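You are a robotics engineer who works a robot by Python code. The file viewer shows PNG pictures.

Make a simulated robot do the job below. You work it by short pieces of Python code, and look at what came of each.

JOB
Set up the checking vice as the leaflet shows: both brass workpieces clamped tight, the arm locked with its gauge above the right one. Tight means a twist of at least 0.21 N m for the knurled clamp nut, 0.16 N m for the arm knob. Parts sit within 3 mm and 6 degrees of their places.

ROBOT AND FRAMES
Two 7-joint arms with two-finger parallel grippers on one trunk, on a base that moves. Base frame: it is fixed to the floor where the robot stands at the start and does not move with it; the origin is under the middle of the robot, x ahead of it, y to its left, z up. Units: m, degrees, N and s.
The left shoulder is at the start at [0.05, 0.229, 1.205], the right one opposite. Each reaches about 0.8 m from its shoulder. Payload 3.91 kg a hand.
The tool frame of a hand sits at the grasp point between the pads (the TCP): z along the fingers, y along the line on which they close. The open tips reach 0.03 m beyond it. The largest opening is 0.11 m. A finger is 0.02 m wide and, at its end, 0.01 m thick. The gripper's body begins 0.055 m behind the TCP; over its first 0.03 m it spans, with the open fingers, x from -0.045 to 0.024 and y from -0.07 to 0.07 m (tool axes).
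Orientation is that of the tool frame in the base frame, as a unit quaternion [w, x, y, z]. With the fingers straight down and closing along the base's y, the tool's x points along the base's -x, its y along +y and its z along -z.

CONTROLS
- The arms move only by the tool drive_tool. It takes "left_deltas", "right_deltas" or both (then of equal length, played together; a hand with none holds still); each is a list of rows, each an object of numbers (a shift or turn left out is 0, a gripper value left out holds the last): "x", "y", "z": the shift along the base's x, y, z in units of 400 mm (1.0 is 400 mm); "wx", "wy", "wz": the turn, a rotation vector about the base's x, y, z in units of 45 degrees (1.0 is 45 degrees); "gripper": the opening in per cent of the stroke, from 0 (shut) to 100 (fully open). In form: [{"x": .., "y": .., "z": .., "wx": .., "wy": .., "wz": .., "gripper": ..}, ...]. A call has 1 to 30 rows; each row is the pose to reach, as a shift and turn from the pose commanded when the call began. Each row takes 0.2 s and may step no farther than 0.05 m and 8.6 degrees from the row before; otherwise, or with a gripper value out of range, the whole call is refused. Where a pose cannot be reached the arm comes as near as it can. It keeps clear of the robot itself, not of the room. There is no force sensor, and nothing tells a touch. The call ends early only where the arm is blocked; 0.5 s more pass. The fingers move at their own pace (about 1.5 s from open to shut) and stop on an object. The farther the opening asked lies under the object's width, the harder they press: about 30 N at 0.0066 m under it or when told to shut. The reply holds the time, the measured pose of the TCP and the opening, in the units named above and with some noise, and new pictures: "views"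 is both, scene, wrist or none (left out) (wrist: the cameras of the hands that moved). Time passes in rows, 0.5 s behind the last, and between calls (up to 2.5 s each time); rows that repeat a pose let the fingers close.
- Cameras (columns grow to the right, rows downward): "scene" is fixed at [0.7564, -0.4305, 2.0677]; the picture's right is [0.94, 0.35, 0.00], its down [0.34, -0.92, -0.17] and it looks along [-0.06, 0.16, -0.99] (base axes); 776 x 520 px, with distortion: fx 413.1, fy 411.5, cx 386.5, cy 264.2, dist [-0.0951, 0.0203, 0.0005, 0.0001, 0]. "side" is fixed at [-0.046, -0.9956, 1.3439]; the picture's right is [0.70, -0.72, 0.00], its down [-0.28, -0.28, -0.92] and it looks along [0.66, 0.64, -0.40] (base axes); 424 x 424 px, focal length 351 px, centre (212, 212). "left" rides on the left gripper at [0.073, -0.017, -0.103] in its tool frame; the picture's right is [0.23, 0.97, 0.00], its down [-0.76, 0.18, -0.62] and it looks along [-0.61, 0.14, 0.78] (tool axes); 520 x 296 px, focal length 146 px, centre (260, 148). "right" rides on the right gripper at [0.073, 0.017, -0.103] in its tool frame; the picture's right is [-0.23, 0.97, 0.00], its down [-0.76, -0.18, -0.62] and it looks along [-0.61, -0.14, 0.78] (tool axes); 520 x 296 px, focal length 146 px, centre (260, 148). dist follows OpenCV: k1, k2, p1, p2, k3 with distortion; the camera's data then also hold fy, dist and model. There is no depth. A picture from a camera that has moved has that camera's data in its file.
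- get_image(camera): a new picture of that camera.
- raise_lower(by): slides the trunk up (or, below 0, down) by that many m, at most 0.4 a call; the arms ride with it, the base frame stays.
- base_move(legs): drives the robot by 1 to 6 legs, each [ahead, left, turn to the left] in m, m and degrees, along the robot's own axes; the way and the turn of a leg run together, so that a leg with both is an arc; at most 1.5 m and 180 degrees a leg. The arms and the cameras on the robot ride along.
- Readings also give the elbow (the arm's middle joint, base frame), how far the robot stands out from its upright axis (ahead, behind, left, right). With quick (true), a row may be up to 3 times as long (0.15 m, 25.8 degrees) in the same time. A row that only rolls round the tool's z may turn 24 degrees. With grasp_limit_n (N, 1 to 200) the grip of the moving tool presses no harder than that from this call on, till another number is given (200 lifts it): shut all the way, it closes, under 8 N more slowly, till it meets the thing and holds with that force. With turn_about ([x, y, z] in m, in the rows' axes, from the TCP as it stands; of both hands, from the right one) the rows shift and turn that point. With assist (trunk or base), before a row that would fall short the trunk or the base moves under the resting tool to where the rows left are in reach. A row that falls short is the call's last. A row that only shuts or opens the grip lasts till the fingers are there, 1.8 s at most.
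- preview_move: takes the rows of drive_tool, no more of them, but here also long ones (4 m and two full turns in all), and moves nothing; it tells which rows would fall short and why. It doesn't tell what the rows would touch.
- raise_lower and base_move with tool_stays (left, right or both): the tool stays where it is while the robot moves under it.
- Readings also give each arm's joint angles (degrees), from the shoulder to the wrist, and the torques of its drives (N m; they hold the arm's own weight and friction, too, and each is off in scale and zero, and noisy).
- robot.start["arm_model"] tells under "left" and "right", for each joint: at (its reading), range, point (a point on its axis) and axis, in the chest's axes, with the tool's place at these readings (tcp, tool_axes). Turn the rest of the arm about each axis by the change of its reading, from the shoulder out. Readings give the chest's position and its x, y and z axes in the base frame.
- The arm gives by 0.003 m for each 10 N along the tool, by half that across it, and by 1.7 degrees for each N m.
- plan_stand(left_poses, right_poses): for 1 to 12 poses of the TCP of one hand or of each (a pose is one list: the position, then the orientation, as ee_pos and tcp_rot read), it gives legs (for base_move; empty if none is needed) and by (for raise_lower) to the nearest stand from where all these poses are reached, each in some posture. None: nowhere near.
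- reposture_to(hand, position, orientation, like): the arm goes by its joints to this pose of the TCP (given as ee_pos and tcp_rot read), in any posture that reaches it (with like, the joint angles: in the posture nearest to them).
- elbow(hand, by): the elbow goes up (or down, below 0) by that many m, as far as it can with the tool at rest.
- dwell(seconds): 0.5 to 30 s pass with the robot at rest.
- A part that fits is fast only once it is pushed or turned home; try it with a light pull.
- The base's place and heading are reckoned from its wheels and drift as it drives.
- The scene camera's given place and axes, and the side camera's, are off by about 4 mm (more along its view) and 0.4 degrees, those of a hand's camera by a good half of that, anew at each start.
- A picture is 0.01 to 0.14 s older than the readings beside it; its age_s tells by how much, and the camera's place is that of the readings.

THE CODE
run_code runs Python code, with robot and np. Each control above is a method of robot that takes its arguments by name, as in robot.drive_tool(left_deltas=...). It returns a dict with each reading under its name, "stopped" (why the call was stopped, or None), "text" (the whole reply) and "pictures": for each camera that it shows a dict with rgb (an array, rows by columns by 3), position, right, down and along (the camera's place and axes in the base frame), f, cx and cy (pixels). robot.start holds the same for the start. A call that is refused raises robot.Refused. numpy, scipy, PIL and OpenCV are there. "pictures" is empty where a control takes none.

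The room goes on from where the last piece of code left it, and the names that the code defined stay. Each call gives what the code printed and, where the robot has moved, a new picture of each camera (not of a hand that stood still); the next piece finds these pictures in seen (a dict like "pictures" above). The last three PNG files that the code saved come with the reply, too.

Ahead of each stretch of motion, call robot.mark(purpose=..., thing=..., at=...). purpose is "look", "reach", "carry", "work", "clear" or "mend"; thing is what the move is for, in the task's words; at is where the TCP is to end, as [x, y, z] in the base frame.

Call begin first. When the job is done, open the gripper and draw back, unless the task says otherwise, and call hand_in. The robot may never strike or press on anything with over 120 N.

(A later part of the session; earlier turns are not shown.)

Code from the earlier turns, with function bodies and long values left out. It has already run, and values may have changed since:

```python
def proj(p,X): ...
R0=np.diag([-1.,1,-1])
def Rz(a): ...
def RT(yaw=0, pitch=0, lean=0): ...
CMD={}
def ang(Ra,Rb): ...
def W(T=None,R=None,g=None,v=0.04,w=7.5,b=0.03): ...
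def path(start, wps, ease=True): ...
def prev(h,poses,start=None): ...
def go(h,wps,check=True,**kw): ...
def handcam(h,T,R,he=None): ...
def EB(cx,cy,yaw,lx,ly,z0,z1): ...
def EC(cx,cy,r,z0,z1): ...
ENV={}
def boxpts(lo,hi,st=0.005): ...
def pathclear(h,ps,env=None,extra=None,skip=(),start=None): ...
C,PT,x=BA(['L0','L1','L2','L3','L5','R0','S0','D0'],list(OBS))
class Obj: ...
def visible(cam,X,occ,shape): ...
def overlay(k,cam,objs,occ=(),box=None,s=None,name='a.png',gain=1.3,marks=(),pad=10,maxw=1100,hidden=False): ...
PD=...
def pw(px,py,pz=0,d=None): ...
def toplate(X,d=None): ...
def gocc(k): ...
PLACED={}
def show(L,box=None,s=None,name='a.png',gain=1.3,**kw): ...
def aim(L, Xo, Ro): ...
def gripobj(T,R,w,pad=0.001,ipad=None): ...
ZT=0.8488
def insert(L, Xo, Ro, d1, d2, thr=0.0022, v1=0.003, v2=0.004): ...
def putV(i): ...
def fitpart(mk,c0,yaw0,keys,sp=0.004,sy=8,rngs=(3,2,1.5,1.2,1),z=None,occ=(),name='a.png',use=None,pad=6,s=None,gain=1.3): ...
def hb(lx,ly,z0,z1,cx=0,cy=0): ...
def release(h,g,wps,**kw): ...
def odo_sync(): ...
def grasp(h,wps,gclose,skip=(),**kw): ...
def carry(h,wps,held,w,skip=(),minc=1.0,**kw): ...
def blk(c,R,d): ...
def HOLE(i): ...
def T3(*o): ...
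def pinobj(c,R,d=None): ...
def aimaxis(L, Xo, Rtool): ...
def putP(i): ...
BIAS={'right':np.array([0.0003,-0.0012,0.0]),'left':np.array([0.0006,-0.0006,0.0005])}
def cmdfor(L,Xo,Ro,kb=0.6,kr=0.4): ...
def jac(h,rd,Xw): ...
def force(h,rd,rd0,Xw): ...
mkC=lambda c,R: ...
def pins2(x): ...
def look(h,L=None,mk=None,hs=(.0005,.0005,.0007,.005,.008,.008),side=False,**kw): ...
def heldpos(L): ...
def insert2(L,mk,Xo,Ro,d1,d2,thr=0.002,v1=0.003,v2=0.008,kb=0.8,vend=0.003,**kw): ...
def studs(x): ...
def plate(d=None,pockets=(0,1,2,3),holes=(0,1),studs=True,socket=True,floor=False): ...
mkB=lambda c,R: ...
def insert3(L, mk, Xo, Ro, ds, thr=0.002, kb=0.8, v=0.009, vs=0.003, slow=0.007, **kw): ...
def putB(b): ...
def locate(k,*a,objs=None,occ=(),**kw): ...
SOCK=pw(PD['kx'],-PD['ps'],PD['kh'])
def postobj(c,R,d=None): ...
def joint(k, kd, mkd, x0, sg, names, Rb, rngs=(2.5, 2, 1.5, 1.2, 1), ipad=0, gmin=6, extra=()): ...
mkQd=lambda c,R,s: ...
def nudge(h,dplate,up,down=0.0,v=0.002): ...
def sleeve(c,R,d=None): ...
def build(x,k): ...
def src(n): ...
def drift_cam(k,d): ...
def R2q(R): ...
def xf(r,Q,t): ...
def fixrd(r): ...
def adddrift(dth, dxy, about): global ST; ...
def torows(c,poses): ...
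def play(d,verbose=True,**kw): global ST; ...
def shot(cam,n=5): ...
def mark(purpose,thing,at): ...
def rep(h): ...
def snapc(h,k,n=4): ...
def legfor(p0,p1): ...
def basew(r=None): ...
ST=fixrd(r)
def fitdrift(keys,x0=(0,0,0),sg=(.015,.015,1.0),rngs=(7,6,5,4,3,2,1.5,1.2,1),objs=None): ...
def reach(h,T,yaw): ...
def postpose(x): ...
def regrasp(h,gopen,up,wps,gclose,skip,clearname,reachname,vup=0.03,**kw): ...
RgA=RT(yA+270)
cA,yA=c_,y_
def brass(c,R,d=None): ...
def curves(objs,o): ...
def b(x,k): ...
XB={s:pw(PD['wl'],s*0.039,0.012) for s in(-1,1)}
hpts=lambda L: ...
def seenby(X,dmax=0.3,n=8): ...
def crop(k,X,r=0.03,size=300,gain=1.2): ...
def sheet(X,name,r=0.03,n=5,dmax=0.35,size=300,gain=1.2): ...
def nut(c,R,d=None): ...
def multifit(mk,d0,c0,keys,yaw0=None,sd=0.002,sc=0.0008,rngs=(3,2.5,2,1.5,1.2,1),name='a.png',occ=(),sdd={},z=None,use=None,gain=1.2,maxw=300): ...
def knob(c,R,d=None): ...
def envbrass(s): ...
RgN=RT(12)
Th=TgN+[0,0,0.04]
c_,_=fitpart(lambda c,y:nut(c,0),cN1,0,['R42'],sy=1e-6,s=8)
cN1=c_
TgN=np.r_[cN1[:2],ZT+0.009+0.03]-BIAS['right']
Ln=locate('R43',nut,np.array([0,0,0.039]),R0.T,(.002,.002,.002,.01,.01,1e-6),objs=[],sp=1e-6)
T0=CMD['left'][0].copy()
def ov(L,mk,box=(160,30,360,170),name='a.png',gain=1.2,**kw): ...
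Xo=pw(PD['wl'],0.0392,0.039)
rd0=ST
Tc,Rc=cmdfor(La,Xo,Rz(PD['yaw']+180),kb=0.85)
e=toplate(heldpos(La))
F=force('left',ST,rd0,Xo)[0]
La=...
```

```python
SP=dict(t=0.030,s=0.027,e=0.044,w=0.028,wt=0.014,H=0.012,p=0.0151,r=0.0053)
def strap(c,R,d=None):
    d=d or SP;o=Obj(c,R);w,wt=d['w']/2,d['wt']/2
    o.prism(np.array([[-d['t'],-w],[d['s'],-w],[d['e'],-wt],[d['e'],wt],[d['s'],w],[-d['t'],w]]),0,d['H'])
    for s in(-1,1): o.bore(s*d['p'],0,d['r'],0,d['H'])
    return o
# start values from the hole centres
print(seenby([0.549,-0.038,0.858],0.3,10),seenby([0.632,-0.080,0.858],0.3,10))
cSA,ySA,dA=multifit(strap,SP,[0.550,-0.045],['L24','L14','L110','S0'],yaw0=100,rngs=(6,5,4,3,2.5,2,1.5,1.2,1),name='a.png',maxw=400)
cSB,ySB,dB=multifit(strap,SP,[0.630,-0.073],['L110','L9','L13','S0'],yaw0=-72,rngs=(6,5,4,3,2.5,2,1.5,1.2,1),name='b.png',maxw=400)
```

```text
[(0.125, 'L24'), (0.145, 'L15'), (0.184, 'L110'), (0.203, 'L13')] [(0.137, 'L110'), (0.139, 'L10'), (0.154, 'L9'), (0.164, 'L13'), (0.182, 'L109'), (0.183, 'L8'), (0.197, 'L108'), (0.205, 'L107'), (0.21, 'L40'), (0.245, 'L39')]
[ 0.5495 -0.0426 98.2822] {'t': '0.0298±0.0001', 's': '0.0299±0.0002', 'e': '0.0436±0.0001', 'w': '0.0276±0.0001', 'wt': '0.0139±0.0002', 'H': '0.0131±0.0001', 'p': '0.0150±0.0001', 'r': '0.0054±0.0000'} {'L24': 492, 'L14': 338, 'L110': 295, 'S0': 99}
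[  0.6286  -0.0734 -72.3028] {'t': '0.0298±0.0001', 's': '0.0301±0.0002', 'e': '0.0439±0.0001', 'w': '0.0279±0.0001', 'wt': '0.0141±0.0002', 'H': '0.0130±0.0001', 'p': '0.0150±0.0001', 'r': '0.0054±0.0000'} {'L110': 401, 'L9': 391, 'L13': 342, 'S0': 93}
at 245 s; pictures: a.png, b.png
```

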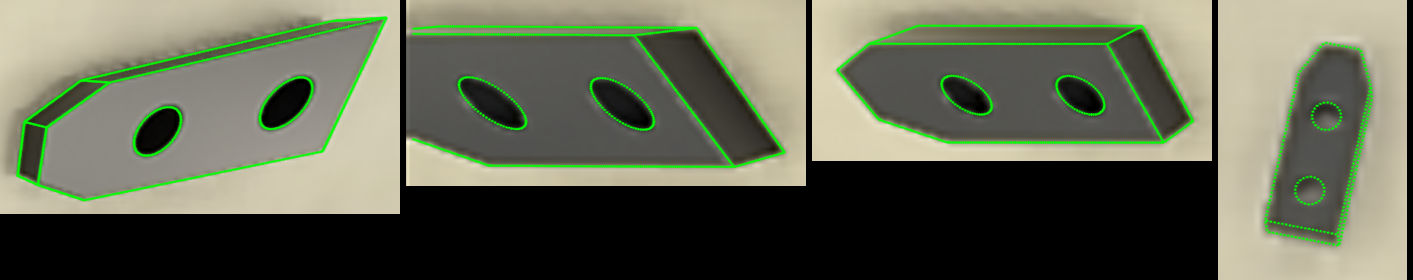

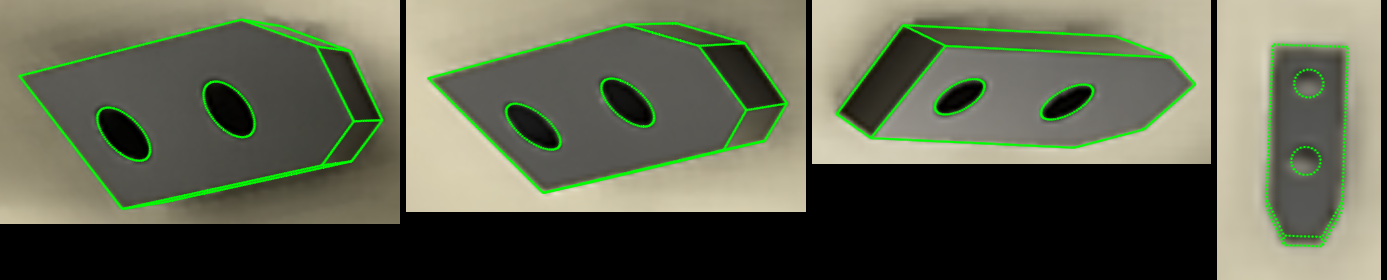

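```python
SP=dict(t=0.0298,s=0.030,e=0.0438,w=0.0278,wt=0.014,H=0.013,p=0.015,r=0.0054)
Rg=RT(ySA);Tg=cSA+Rz(ySA)@[0.004,0,0.0325]-BIAS['left']
r=regrasp('left',42,0.08,[W(Tg+[0.002,-0.02,0.10],Rg,v=0.04,b=0.035),W(Tg+[0,0,0.016],v=0.02,b=0.004),W(Tg,v=0.005)],15,('strapA',),'brass workpiece','clamp strap')
envbrass(1)
snapc('left','L44')
Lp=locate('L44',strap,Rg.T@(cSA-Tg-BIAS['left']),Rg.T@Rz(ySA),(.002,.002,.002,.01,.01,.02),objs=[],sp=1e-6);show(Lp,maxw=800);
```

```text
18 [('noz1c', 14.6, 15), ('pblue1', 20.8, 0), ('pcentre', 21.0, 0), ('V1', 23.3, 0), ('V0', 23.4, 0)] every row is in reach
left t 250.9 pos [ 0.548  -0.0372  0.8811] err [-0.4  0.2  0.6] grip 0.0275 q [92.7, 71.7, -121.4, 119.1, -104.2, 64.5, -25.2] tau [7.95, -1.79, 4.86, 1.53, -0.05, -0.11, -0.03]
L44 n 189 vis-read [ 0.7 -1.3  0.5] [-0.2   0.03  0.08] | vis-cmd [ 0.29 -1.11  1.1 ] [-0.2  -0.08  0.06]
   held [ 5.21 -0.47 31.07] ± [0.2 0.1 0.3] deg [-0.02 -0.32 -0.11] | plate mm [-69.3  279.46 -22.12] yaw 103.47 tilt [ 0.   -0.11]
at 251 s; pictures: scene, left, side, a.png
```

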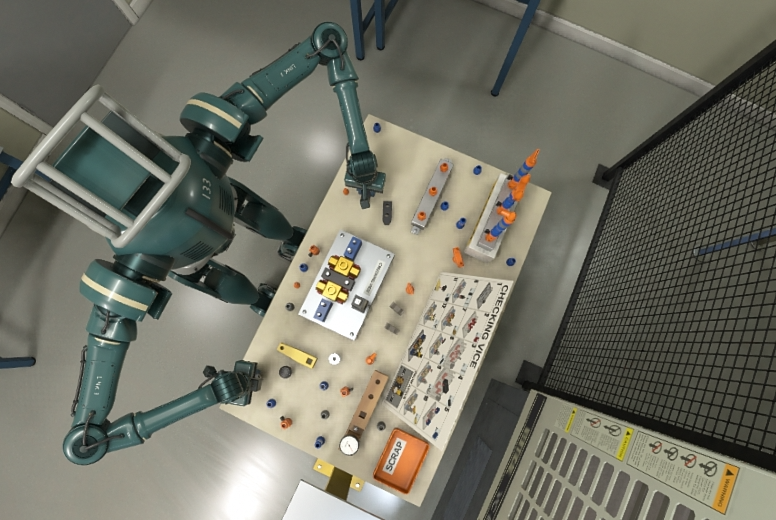

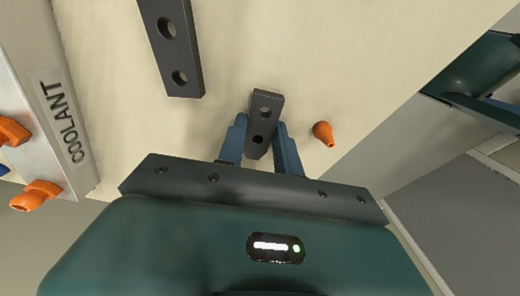

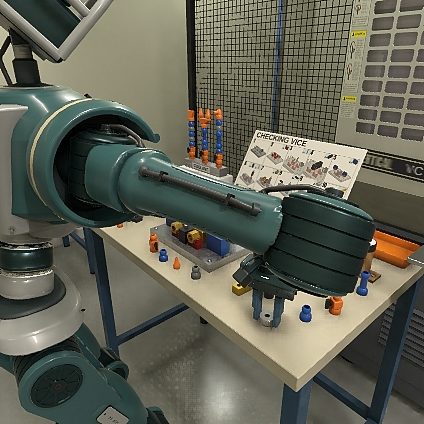

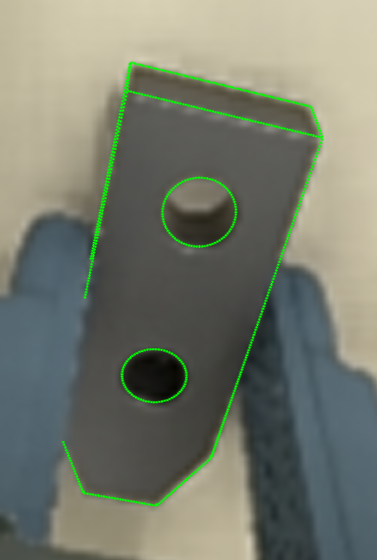

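```python
ENV.pop('strapA',None)
spts=lambda L:boxpts((-.030,-.014,0),(.044,.014,.013))@L['hR'].T+L['hp']
XS={s:pw(PD['wl'],s*0.0981,0.0476) for s in(-1,1)};RS={s:Rz(PD['yaw']-90*s) for s in(-1,1)}
Tc,Rc=aim(Lp,XS[-1]+[0,0,0.0351+0.005],RS[-1]);Tc=Tc-BIAS['left']
mark('carry','clamp strap',Tc-[0,0,0.04]);T0=CMD['left'][0].copy()
r=carry('left',[W(T0+[0,0,0.015],v=0.012,b=0.006),W(T0+[0,-0.03,0.14],v=0.035,b=0.05),W(Tc+[0,0.02,0.022],Rc,v=0.042,b=0.02),W(Tc+[0,0,0.007],v=0.014,b=0.003),W(Tc,v=0.004)],spts(Lp),0.0275)
Lp=look('left',Lp,strap,hs=(.0007,.0007,.0007,.01,.01,.01));ov(Lp,strap,box=(190,50,330,170));
```

```text
18 [('studR0', 2.8, 17), ('studR1', 20.8, 17), ('pboss-1', 23.1, 17), ('noz1c', 23.5, 1), ('studL0', 27.7, 10)] every row is in reach
left t 255.0 pos [ 0.5602 -0.4172  0.9909] err [-0.6 -0.1  0.3] grip 0.0275 q [98.0, 5.0, -103.7, 92.1, -82.4, 76.6, -3.8] tau [13.47, -0.71, 6.35, -0.59, -0.08, -0.15, -0.05]
L127 n 514 vis-read [-0.08 -1.19 -0.34] [-0.18  0.05 -0.16] | vis-cmd [-0.67 -1.24 -0.05] [-0.13 -0.04 -0.2 ]
   held [ 5.14 -0.34 31.47] ± [0.2 0.1 0.4] deg [-0.07 -0.11  0.31] | plate mm [-25.97 -98.26  86.47] yaw 89.48 tilt [0.02 0.01]
at 255 s; pictures: scene, left, side, a.png
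```

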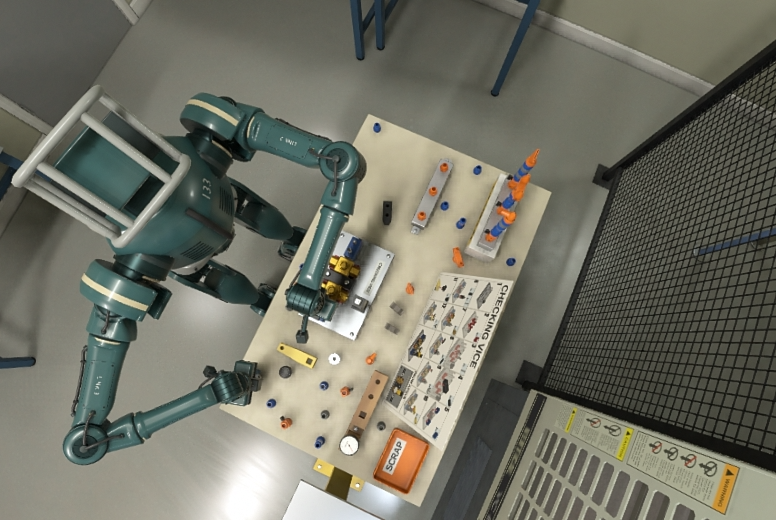

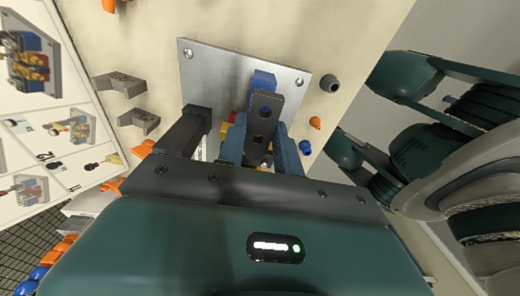

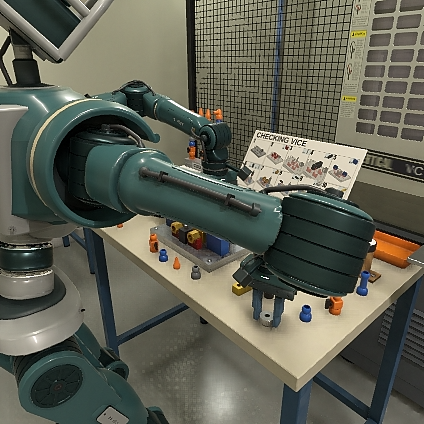

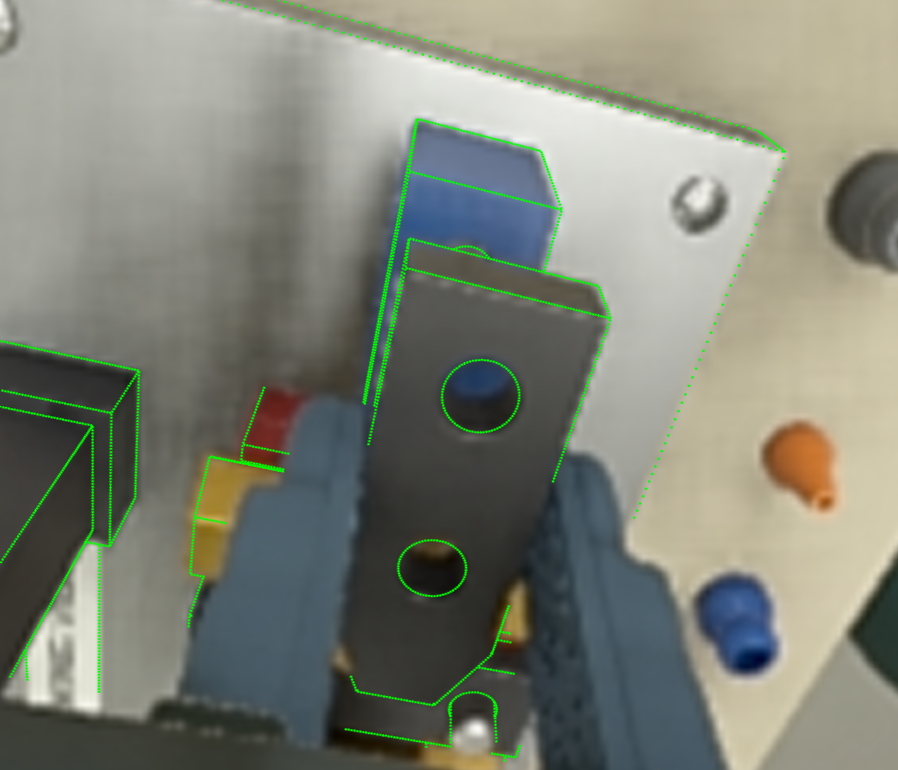

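```python
Lp,ok=insert3(Lp,strap,XS[-1]+[0,0,0.0351],RS[-1],[0.006,0.0371],v=0.004,hs=(.0007,.0007,.0007,.01,.01,.01));ov(Lp,strap,box=(190,50,330,170));
```

```text
left t 256.3 pos [ 0.5609 -0.4165  0.9796] err [-1.   0.6 -1.1] grip 0.0275 q [97.0, 4.8, -104.5, 91.5, -83.2, 75.8, -3.6] tau [13.56, -0.59, 6.62, -0.04, -0.12, -0.21, 0.01]
L128 n 532 vis-read [ 1.14 -1.88  1.06] [-0.18  0.06 -0.25] | vis-cmd [ 0.17 -1.26 -0.  ] [-0.07  0.06 -0.13]
   held [ 5.22 -0.45 31.16] ± [0.2 0.1 0.3] deg [-0.17  0.05 -0.08] | plate mm [-23.96 -98.16  76.88] yaw 90.03 tilt [0.24 0.08]
   >> short by 0.2 mm force [-0.1  0.2 -0.3]
left t 258.6 pos [ 0.5615 -0.4175  0.9516] err [-0.4 -0.4  2. ] grip 0.0275 q [94.2, 4.0, -106.7, 90.3, -85.8, 73.5, -3.5] tau [10.79, -1.26, 4.14, -0.36, -0.29, -0.36, -0.06]
L129 n 574 vis-read [ 0.49 -1.01  0.27] [-0.17  0.07 -0.22] | vis-cmd [ 0.13 -1.37  2.3 ] [ 0.01  0.09 -0.14]
   held [ 5.11 -0.32 31.21] ± [0.2 0.1 0.4] deg [-0.16 -0.36  0.06] | plate mm [-24.13 -98.13  48.04] yaw 89.96 tilt [ 0.44 -0.36]
   >> short by 2.4 mm force [-0.8  1.3  8.3]
at 259 s; pictures: scene, left, side, a.png
```

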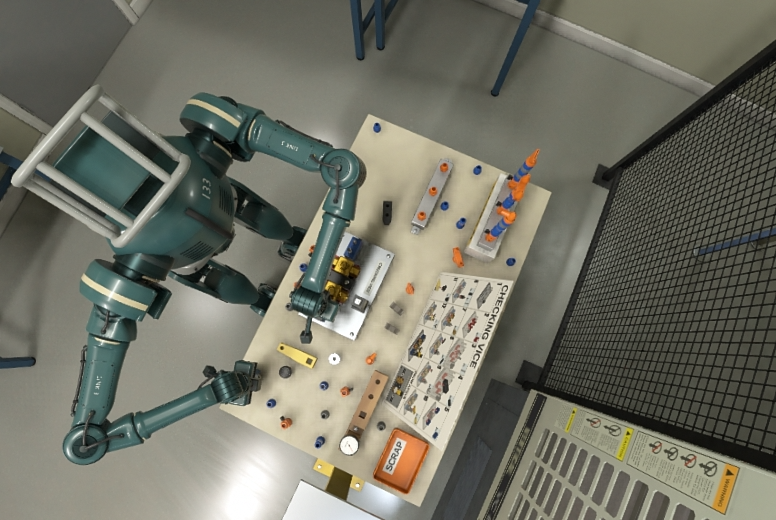

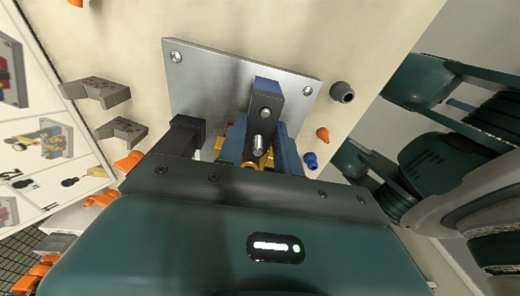

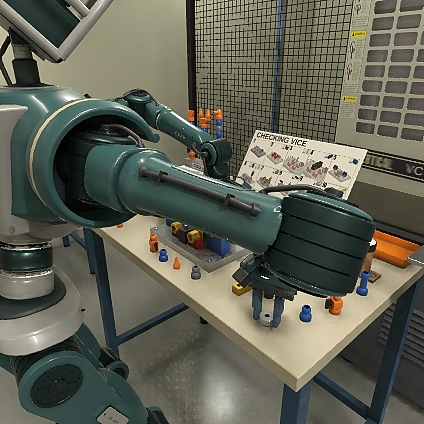

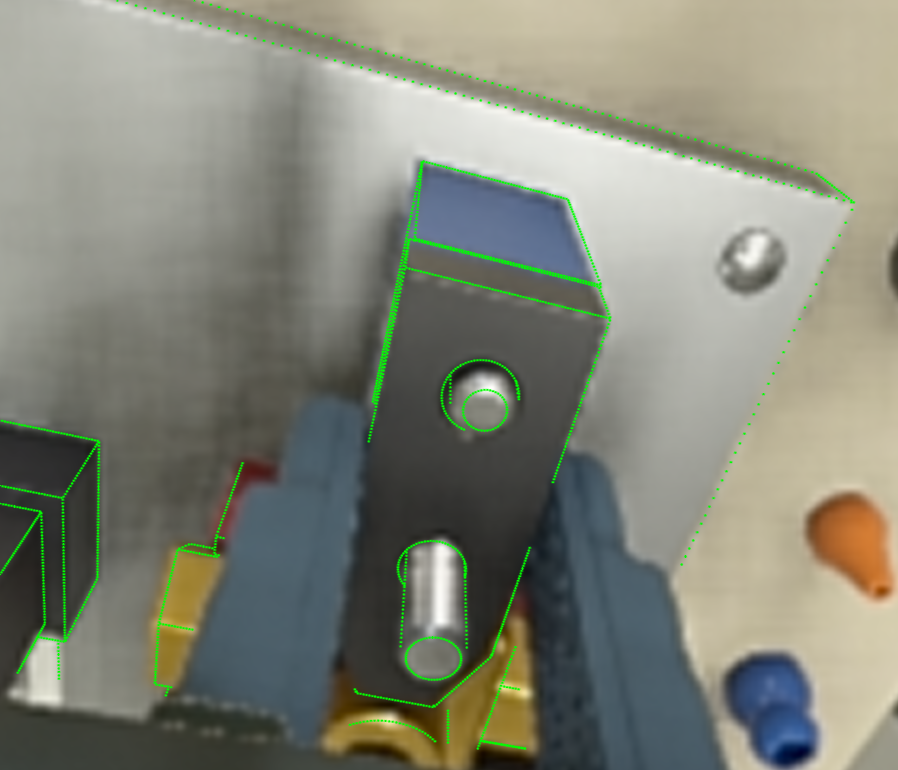

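```python
def envstrap(s):
    X=XS[s]+RS[s]@[0.007,0,0];ENV['pstrap%d'%s]=EB(X[0],X[1],PD['yaw'],0.028,0.074,X[2],X[2]+0.0132);PLACED['strap%d'%s]=strap(XS[s]+[0,0,0.0002],RS[s])
Rg=RT(ySB+180);Tg=cSB+Rz(ySB)@[0.004,0,0.032]-BIAS['left']
r=regrasp('left',42,0.075,[W(Tg+[-0.004,-0.03,0.11],Rg,v=0.042,b=0.035),W(Tg+[0,0,0.016],v=0.02,b=0.004),W(Tg,v=0.005)],15,('strapB',),'clamp strap','second clamp strap')
envstrap(-1)
snapc('left','L45')
Lp=locate('L45',strap,Rg.T@(cSB-Tg-BIAS['left']),Rg.T@Rz(ySB),(.002,.002,.002,.01,.01,.02),objs=[],sp=1e-6);show(Lp,maxw=600,name='b.png')
if abs(ST['left_grip_width']-0.0277)<0.0015 and not ST['stopped']:
    ENV.pop('strapB',None)
    Tc,Rc=aim(Lp,XS[1]+[0,0,0.0351+0.0055],RS[1]);Tc=Tc-BIAS['left']+[0.0005,0,0]
    mark('carry','second clamp strap',Tc-[0,0,0.04]);T0=CMD['left'][0].copy()
    r=carry('left',[W(T0+[0,0,0.015],v=0.012,b=0.006),W(T0+[-0.005,-0.015,0.125],v=0.035,b=0.04),W(Tc+[0.004,0.012,0.02],Rc,v=0.035,b=0.018),W(Tc+[0,0,0.007],v=0.012,b=0.003),W(Tc,v=0.004)],spts(Lp),0.0275)
    Lp=look('left',Lp,strap,hs=(.0007,.0007,.0007,.01,.01,.01));ov(Lp,strap,box=(190,30,330,170));
```

```text
20 [('pblue-1', 9.9, 0), ('studL0', 16.4, 8), ('studR0', 18.2, 0), ('pbrass-1', 19.9, 0), ('studR1', 21.1, 0)] every row is in reach
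left t 265.1 pos [ 0.6293 -0.0761  0.8803] err [ 0.1 -0.1  0.3] grip 0.0278 q [92.2, 56.2, -117.9, 102.6, -94.8, 64.3, -19.2] tau [11.16, -1.54, 5.64, 0.73, -0.12, -0.1, 0.0]
L45 n 177 vis-read [ 0.7 -1.3  0.5] [-0.2   0.03  0.08] | vis-cmd [ 0.83 -1.41  0.8 ] [-0.22  0.01 -0.11]
   held [-3.44 -0.43 31.5 ] ± [0.2 0.1 0.3] deg [ 0.04 -0.23 -0.11] | plate mm [ 12.5  256.11 -23.37] yaw -67.28 tilt [ 0.04 -0.01]
13 [('studL0', 3.3, 12), ('studL1', 21.3, 12), ('pboss1', 23.9, 12), ('pblue1', 39.8, 12), ('pbrass1', 39.8, 12)] every row is in reach
left t 268.2 pos [ 0.5789 -0.2315  0.9909] err [ 1.1 -1.2 -0.7] grip 0.0278 q [101.3, 38.7, -108.5, 114.3, -86.5, 75.8, -15.2] tau [12.27, -1.78, 6.21, 0.32, -0.18, -0.14, 0.01]
L130 n 480 vis-read [-0.05 -0.98  0.69] [-0.18  0.04 -0.05] | vis-cmd [ 1.08 -2.15  0.02] [-0.25 -0.06  0.16]
   held [-3.34 -0.53 31.56] ± [0.2 0.1 0.3] deg [-0.07 -0.12  0.09] | plate mm [-23.41  97.01  87.34] yaw -89.94 tilt [-0.02  0.13]
at 268 s; pictures: scene, left, side, b.png, a.png
```

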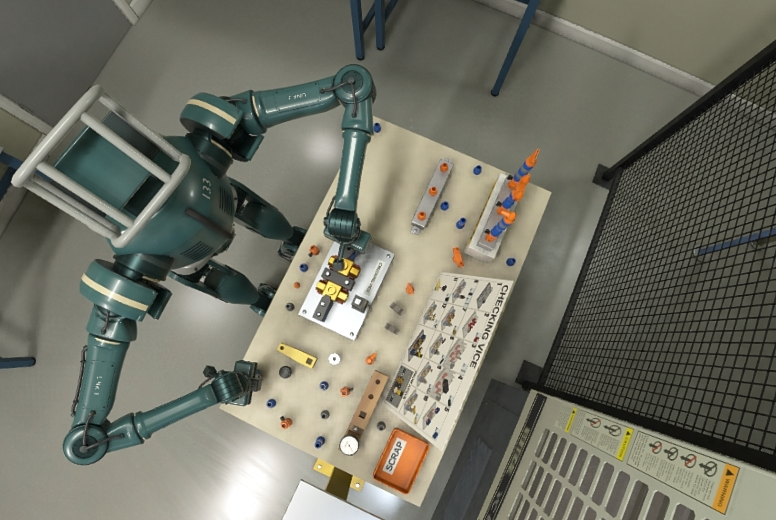

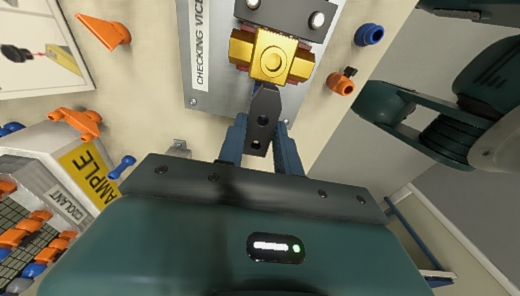

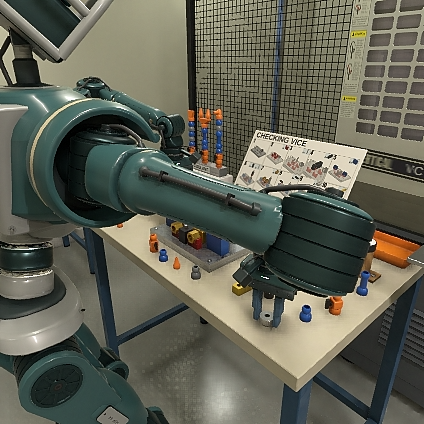

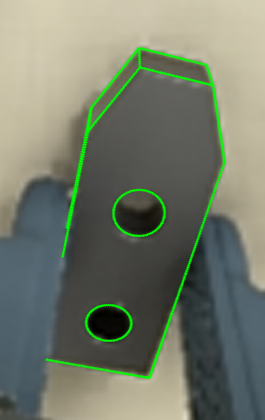

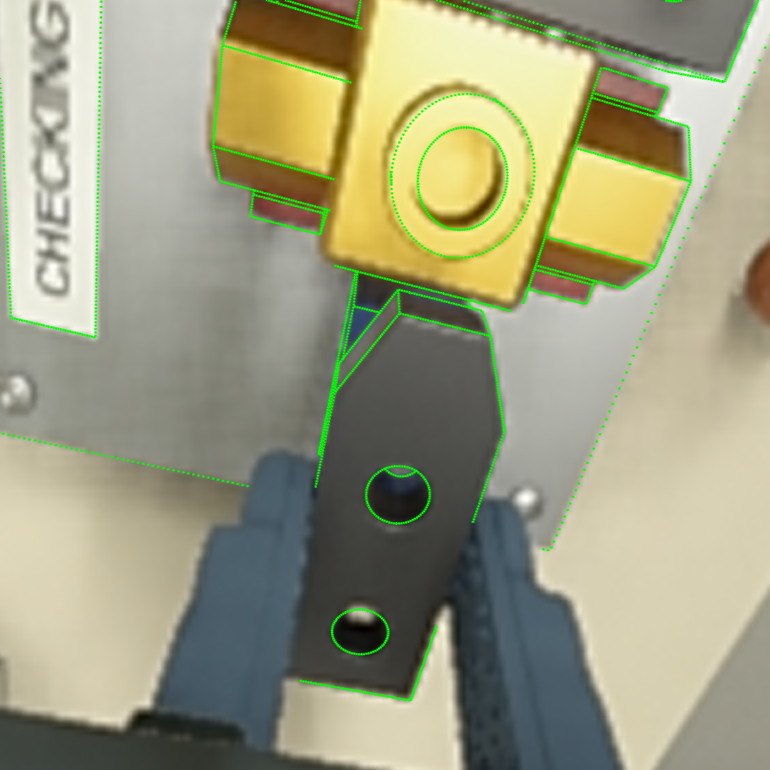

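```python
Lp,ok=insert3(Lp,strap,XS[1]+[0,0,0.0351],RS[1],[0.006,0.0371],v=0.004,kb=0.7,hs=(.0007,.0007,.0007,.01,.01,.01));ov(Lp,strap,box=(190,30,330,170));
```

```text
left t 269.3 pos [ 0.5759 -0.2301  0.9803] err [-0.9 -0.5 -0.4] grip 0.0278 q [100.1, 38.7, -109.2, 114.4, -88.0, 74.9, -14.7] tau [12.55, -1.34, 6.17, 0.67, -0.08, -0.17, 0.03]
L131 n 484 vis-read [ 1.81 -1.99  0.34] [-0.18  0.07 -0.09] | vis-cmd [ 0.87 -2.54 -0.05] [-0.15  0.01  0.08]
   held [-3.1  -0.65 31.25] ± [0.2 0.1 0.3] deg [0.22 0.25 0.03] | plate mm [-24.5   97.16  76.7 ] yaw -90.01 tilt [-0.19  0.3 ]
   >> short by 0.0 mm force [ 0.5  0.1 -0.5]
left t 271.5 pos [ 0.5774 -0.2293  0.9526] err [0.6 0.2 3. ] grip 0.0278 q [96.9, 38.0, -110.9, 113.4, -91.6, 72.6, -14.1] tau [8.87, -1.98, 4.02, 0.36, -0.12, -0.36, -0.06]
L132 n 493 vis-read [-0.35 -1.99  0.15] [-0.17  0.06 -0.04] | vis-cmd [ 0.2  -1.82  3.16] [-0.03 -0.04  0.01]
   held [-3.33 -0.59 31.51] ± [0.2 0.1 0.3] deg [ 0.14 -0.26  0.13] | plate mm [-25.27  98.12  48.57] yaw -90.21 tilt [-0.37 -0.09]
   >> short by 3.0 mm force [0. 1. 9.]
at 272 s; pictures: scene, left, side, a.png
```

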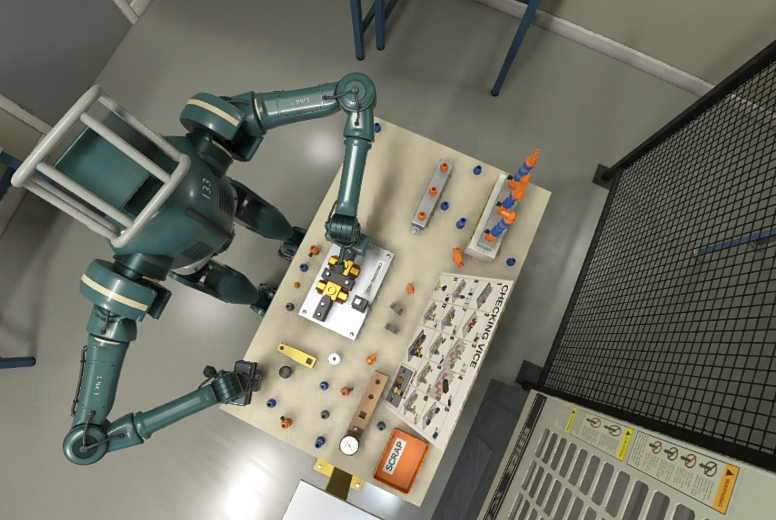

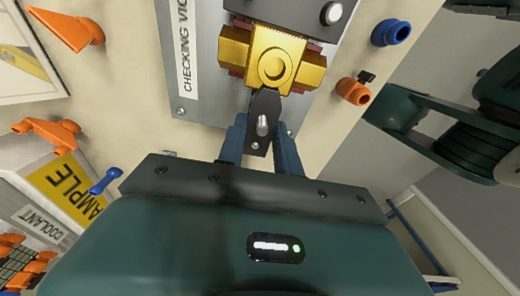

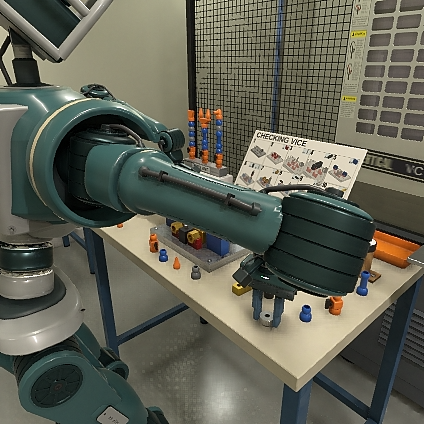

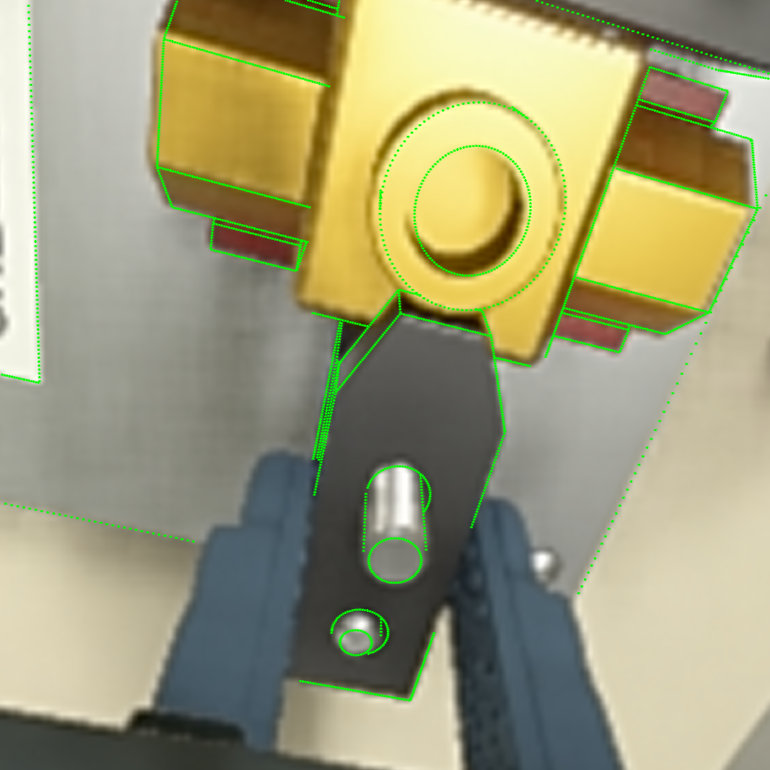

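```python
Xs=np.array([pw(PD['wl'],0.083,0.075),pw(PD['wl'],-0.083,0.075),SOCK+[0,0,0.12],pw(PD['wl'],-0.039,0.12)])
for T in ([0.56,-0.02,1.04],[0.56,-0.02,1.10],[0.62,-0.02,1.06],[0.50,-0.03,1.06]):
  for yaw in (150,175,195,215):
    cam=handcam('left',np.array(T),RT(yaw));v=visible(cam,Xs,[gripobj(np.array(T),RT(yaw),0.046)],(296,520))
    print(T,yaw,v.astype(int),proj(cam,Xs).round().tolist())
```

```text
[0.56, -0.02, 1.04] 150 [1 0 0 0] [[463.0, 26.0], [680.0, -23.0], [1967.0, -775.0], [742.0, -22.0]]
[0.56, -0.02, 1.04] 175 [1 1 0 0] [[415.0, 113.0], [500.0, 135.0], [702.0, 85.0], [519.0, 148.0]]
[0.56, -0.02, 1.04] 195 [1 1 0 1] [[376.0, 153.0], [419.0, 185.0], [520.0, 182.0], [429.0, 197.0]]
[0.56, -0.02, 1.04] 215 [1 0 1 0] [[339.0, 177.0], [359.0, 210.0], [423.0, 222.0], [365.0, 221.0]]
[0.56, -0.02, 1.1] 150 [1 0 0 0] [[415.0, 28.0], [568.0, -8.0], [877.0, -260.0], [587.0, -5.0]]
[0.56, -0.02, 1.1] 175 [1 1 0 1] [[387.0, 98.0], [460.0, 118.0], [577.0, 70.0], [468.0, 125.0]]
[0.56, -0.02, 1.1] 195 [1 1 1 1] [[358.0, 134.0], [398.0, 165.0], [470.0, 153.0], [404.0, 172.0]]
[0.56, -0.02, 1.1] 215 [1 0 1 0] [[328.0, 157.0], [348.0, 191.0], [399.0, 194.0], [352.0, 197.0]]
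[0.62, -0.02, 1.06] 150 [1 0 0 0] [[423.0, 81.0], [574.0, 52.0], [873.0, -106.0], [594.0, 67.0]]
[0.62, -0.02, 1.06] 175 [1 1 0 1] [[379.0, 139.0], [451.0, 155.0], [559.0, 133.0], [458.0, 168.0]]
[0.62, -0.02, 1.06] 195 [1 1 1 1] [[344.0, 165.0], [386.0, 192.0], [452.0, 192.0], [389.0, 203.0]]
[0.62, -0.02, 1.06] 215 [0 0 0 0] [[310.0, 181.0], [334.0, 211.0], [381.0, 221.0], [335.0, 221.0]]
[0.5, -0.03, 1.06] 150 [0 0 0 0] [[462.0, -52.0], [715.0, -124.0], [5326.0, -3831.0], [804.0, -160.0]]
[0.5, -0.03, 1.06] 175 [1 0 0 0] [[433.0, 62.0], [525.0, 93.0], [801.0, -19.0], [553.0, 96.0]]
[0.5, -0.03, 1.06] 195 [1 1 0 1] [[398.0, 118.0], [440.0, 159.0], [566.0, 139.0], [455.0, 167.0]]
[0.5, -0.03, 1.06] 215 [1 1 1 1] [[362.0, 153.0], [378.0, 193.0], [454.0, 198.0], [388.0, 202.0]]
at 272 s; pictures: none, as the robot has not moved
```

```python
Tp=np.array([0.56,-0.03,1.10]);T0=CMD['left'][0].copy();st=[T0,CMD['left'][1],42]
wps=[W(T0+[0,0,0.03],v=0.018),W(T0+[0,0,0.07],v=0.03,b=0.025),W(Tp,RT(190),v=0.035,w=8)]
ps=path(st,wps);print(pathclear('left',ps,start=st,skip=('table',)),prev('left',ps))
mark('clear','second clamp strap',Tp);release('left',42,wps);envstrap(1)
snapc('left','L46');LO=locate('L46')
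STUD={s:pw(PD['wl'],s*0.083,0.0827) for s in(-1,1)}
Rn=RT(55);Tc=STUD[1]+[0,0,0.005]-Rn@Ln['hp']-BIAS['right'];T0=CMD['right'][0].copy();ENV.pop('nut1',None)
mark('carry','knurled clamp nut',Tc-[0,0,0.005])
r=carry('right',[W(T0+[0,0,0.015],v=0.012,b=0.006),W(T0+[0.01,0.04,0.135],v=0.035,b=0.05),W(Tc+[-0.008,-0.022,0.022],Rn,v=0.042,b=0.02),W(Tc+[0,0,0.007],v=0.012,b=0.003),W(Tc,v=0.004)],hb(0.031,0.031,0.018,0.039),0.031)
Ln=look('right',Ln,nut,hs=(.001,.001,.001,.005,.005,1e-6));ov(Ln,nut,box=(190,50,330,170));print(ST['right_elbow'])
snapc('left','L47');LO=locate('L47')
overlay('L47',C['L47'],[nut(heldpos(Ln),0),plate(pockets=[],holes=[])]+list(PLACED.values()),gocc('L47')+[gripobj(Ln['T'],Ln['R'],0.031)],box=(320,80,420,170),name='b.png');
```

```text
[('pblue1', 8.4, 0), ('studL0', 17.0, 2), ('studL1', 17.6, 0), ('pbrass1', 24.8, 0), ('phex1', 32.4, 0)] every row is in reach
left t 276.1 pos [ 0.5601 -0.031   1.1009] err [ 0.1 -1.   0.9] grip 0.0457 q [121.6, 75.4, -108.6, 120.3, -77.3, 96.4, 60.5] tau [7.63, -5.86, 5.58, -0.56, -0.1, -0.12, 0.0]
L46 n 451 vis-read [ 1.97 -1.68 -0.77] [-0.18  0.02 -0.06] | vis-cmd [ 2.05 -2.64  0.13] [-0.14 -0.13 -0.02]
20 [('studL0', 3.4, 19), ('studL1', 22.5, 19), ('pboss1', 25.8, 19), ('pstrap1', 26.7, 19), ('studR0', 28.9, 11)] every row is in reach
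right t 280.6 pos [ 0.5775 -0.2455  0.999 ] err [ 1.4 -1.8 -0.1] grip 0.031 q [89.2, -5.7, -92.1, 79.3, -90.2, 87.9, -156.2] tau [14.16, -1.17, 7.19, -0.46, -0.08, 0.1, -0.07]
R133 n 488 vis-read [ 0.87 -1.41 -1.62] [-0.13  0.04 -0.08] | vis-cmd [ 2.26 -3.2  -1.77] [-0.06  0.31  0.05]
   held [-1.43  0.2  38.19] ± [0.3 0.1 0.5] deg [ 0.03 -0.   -0.  ] | plate mm [-22.85  80.78  86.52] yaw 60.08 tilt [0.48 0.38]
[np.float64(0.49796618264004466), np.float64(-0.5348431078909794), np.float64(1.2021)]
L47 n 412 vis-read [ 1.51 -1.67 -1.74] [-0.16  0.02 -0.04] | vis-cmd [ 1.7  -3.03 -0.54] [-0.14 -0.21 -0.18]
at 281 s; pictures: scene, right, left, side, a.png, b.png
```

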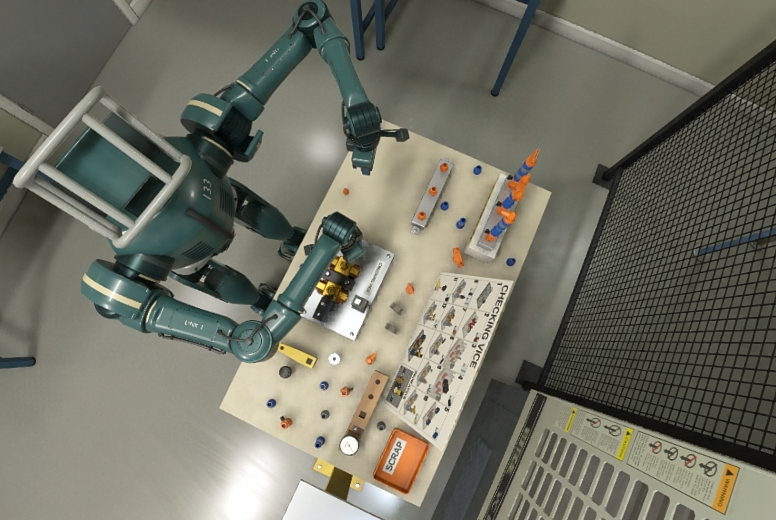

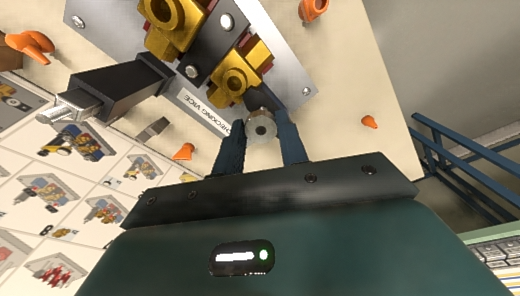

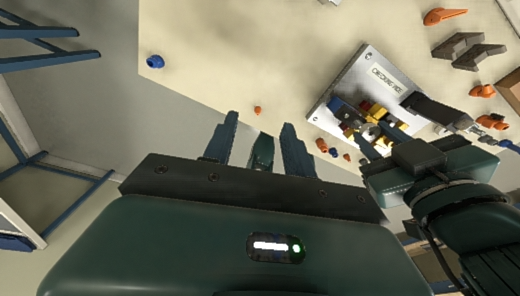

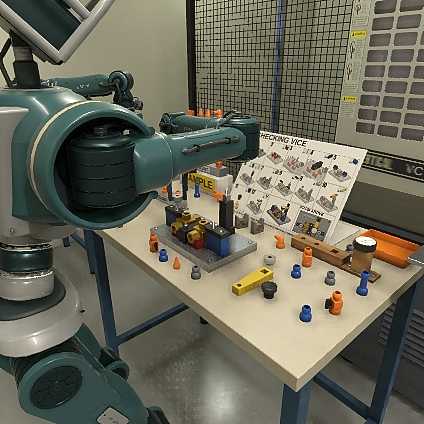

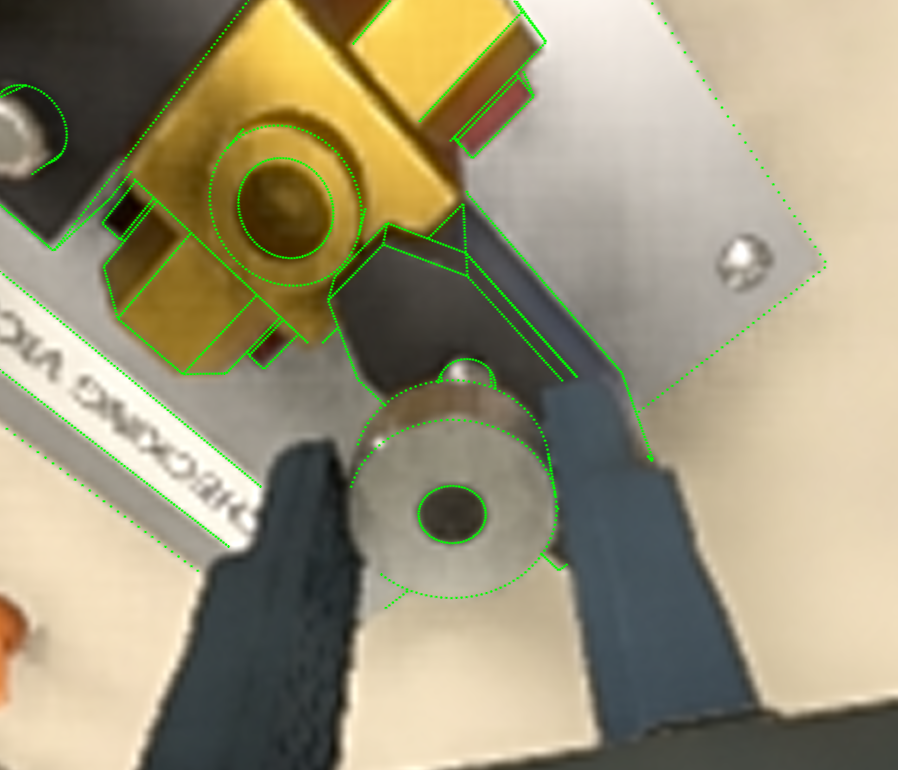

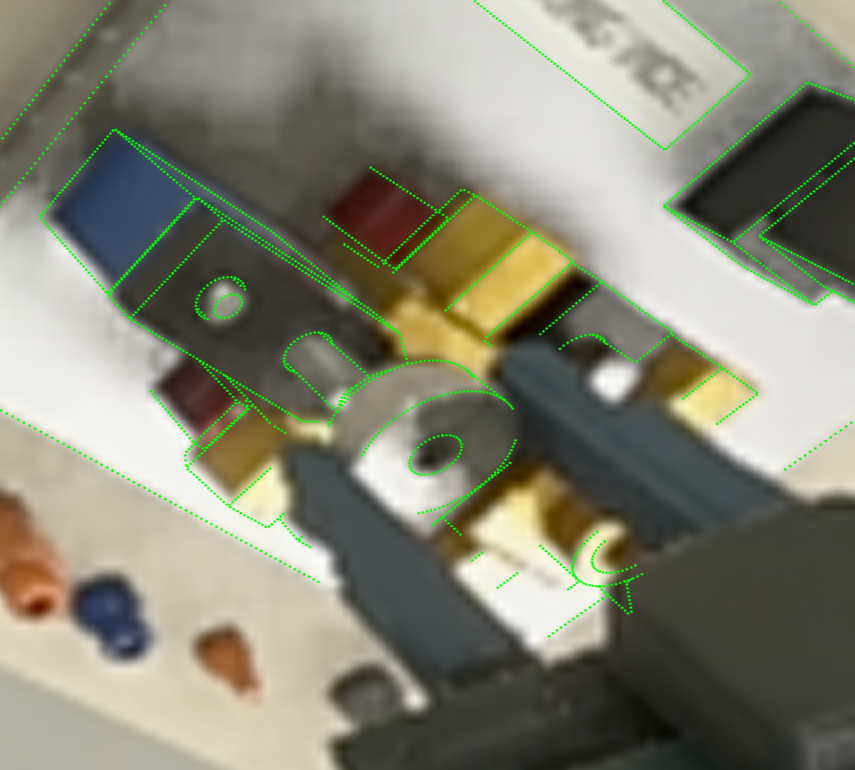

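```python
HSN=(.0006,.0006,.0006,.005,.005,1e-6)
rd0=ST;Ro=aimaxis(Ln,STUD[1],Ln['R']);Tc,Rc=cmdfor(Ln,STUD[1],Ro,kb=0.7,kr=0.8)
go('right',[W([Tc[0],Tc[1],Tc[2]+0.0025],Rc,v=0.002,w=2,b=0),W(Tc-[0,0,0.004],v=0.002)],check=False)
Ln=look('right',Ln,nut,hs=HSN);print('depth',(STUD[1][2]-heldpos(Ln)[2])*1e3,force('right',ST,rd0,STUD[1]));ov(Ln,nut,box=(190,50,330,170));
```

```text
right t 282.2 pos [ 0.5746 -0.242   0.9904] err [-0.2  0.2 -0.4] grip 0.031 q [88.4, -5.9, -92.9, 79.7, -91.3, 86.8, -155.5] tau [13.9, -0.32, 7.78, 0.34, -0.13, 0.07, -0.03]
R134 n 491 vis-read [ 1.37 -2.52 -1.91] [-0.13  0.05 -0.03] | vis-cmd [ 1.21 -2.29 -2.29] [-0.23  0.24  0.06]
   held [-1.28  0.25 38.01] ± [0.2 0.1 0.4] deg [ 0.01  0.04 -0.  ] | plate mm [-25.18  83.04  77.83] yaw 60.10 tilt [-0.02  0.22]
depth 4.872296566156731 (array([-0.1148, -0.0295, -0.807 ]), array([-0.57,  0.83,  0.33,  0.83, -0.02, -0.02,  0.04]))
at 282 s; pictures: scene, right, side, a.png
```

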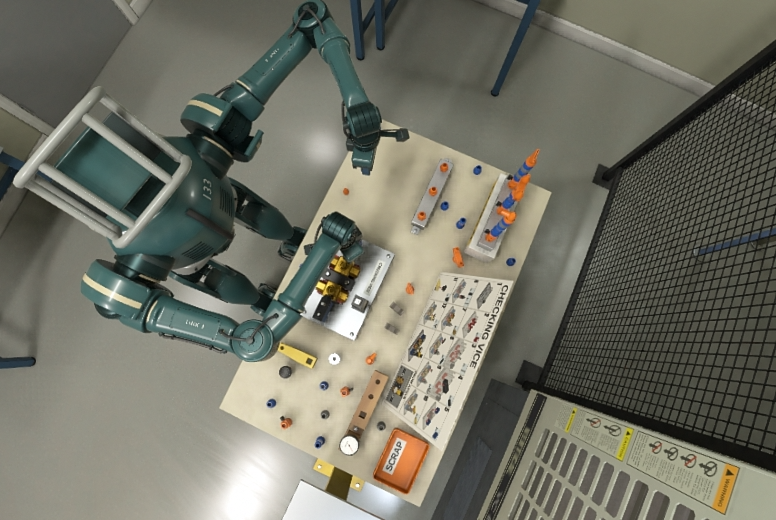

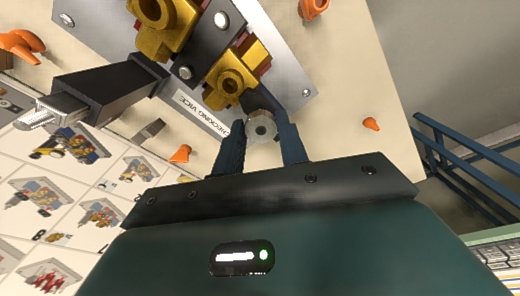

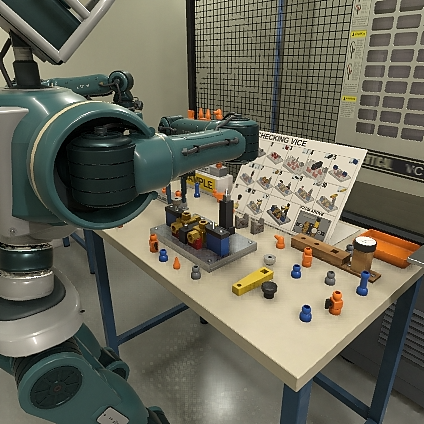

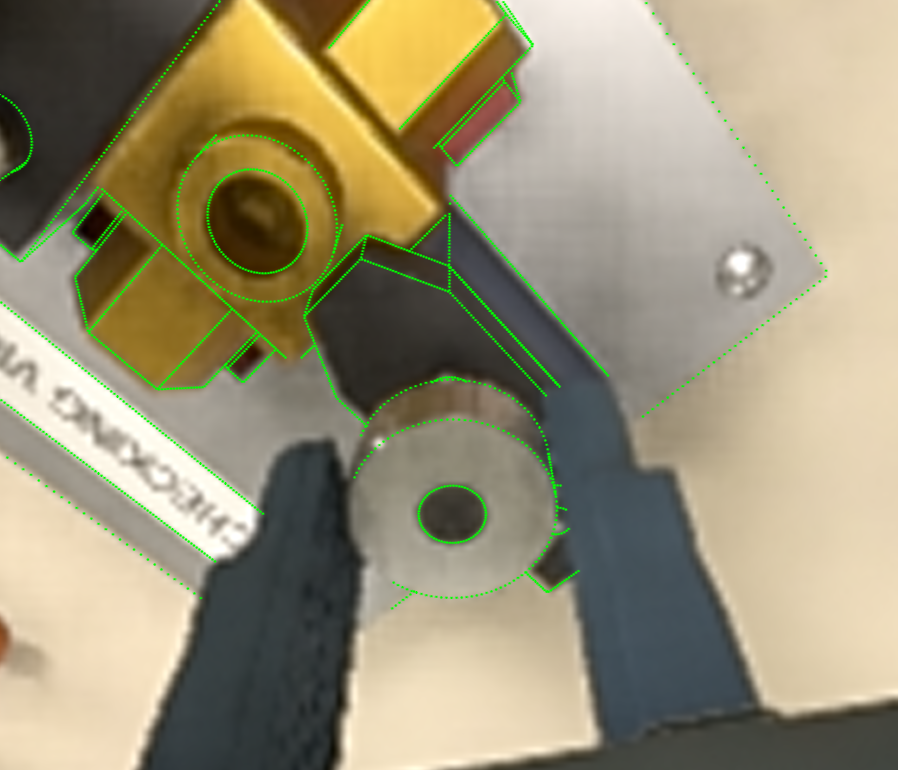

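```python
for i in range(4):
    go('right',[W(CMD['right'][0]-[0,0,0.0045],v=0.003)],check=False)
    Ln=look('right',Ln,nut,hs=HSN,verbose=False);F=force('right',ST,rd0,STUD[1])[0]
    print('depth',(STUD[1][2]-heldpos(Ln)[2])*1e3,toplate(heldpos(Ln))*1e3,'held',Ln['hp']*1e3,'F',F.round(1),'vis-cmd',(Ln['T']-CMD['right'][0])*1e3)
    if F[2]>2.5 or ST['stopped']: break
ov(Ln,nut,box=(190,50,330,170));
```

```text
right t 282.9 pos [ 0.5762 -0.2424  0.9854] err [ 1.4 -0.1 -0.9] grip 0.031 q [87.9, -6.0, -93.3, 79.4, -91.7, 86.3, -155.7] tau [13.64, -0.9, 7.82, -0.77, -0.11, 0.11, -0.11]
depth 10.108435184933873 [-24.2462  83.3181  72.5916] held [-1.2161  0.2509 37.9287] F [-0.2  0.  -0.6] vis-cmd [ 2.2559 -2.0391 -3.1057]
right t 283.6 pos [ 0.5758 -0.2426  0.9825] err [ 1.1 -0.4  0.7] grip 0.031 q [87.6, -5.9, -93.6, 79.5, -91.9, 86.0, -155.5] tau [13.44, -0.77, 7.0, -0.18, -0.15, -0.01, -0.11]
depth 13.119643112504908 [-25.1219  82.988   69.5804] held [-1.1104  0.2708 37.7088] F [-0.4 -0.4  1.5] vis-cmd [ 1.4353 -2.2181 -1.8366]
right t 284.2 pos [ 0.5758 -0.2417  0.979 ] err [1.  0.5 1.7] grip 0.031 q [87.4, -6.0, -93.8, 79.3, -92.1, 85.8, -155.7] tau [10.75, -1.8, 5.28, -0.19, -0.1, -0.07, -0.07]
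depth 15.421358528046824 [-25.0663  82.8955  67.2786] held [-1.1134  0.2494 37.7766] F [-0.1 -0.9  7.9] vis-cmd [ 1.4069 -2.3012  0.4288]
at 284 s; pictures: scene, right, side, a.png
```

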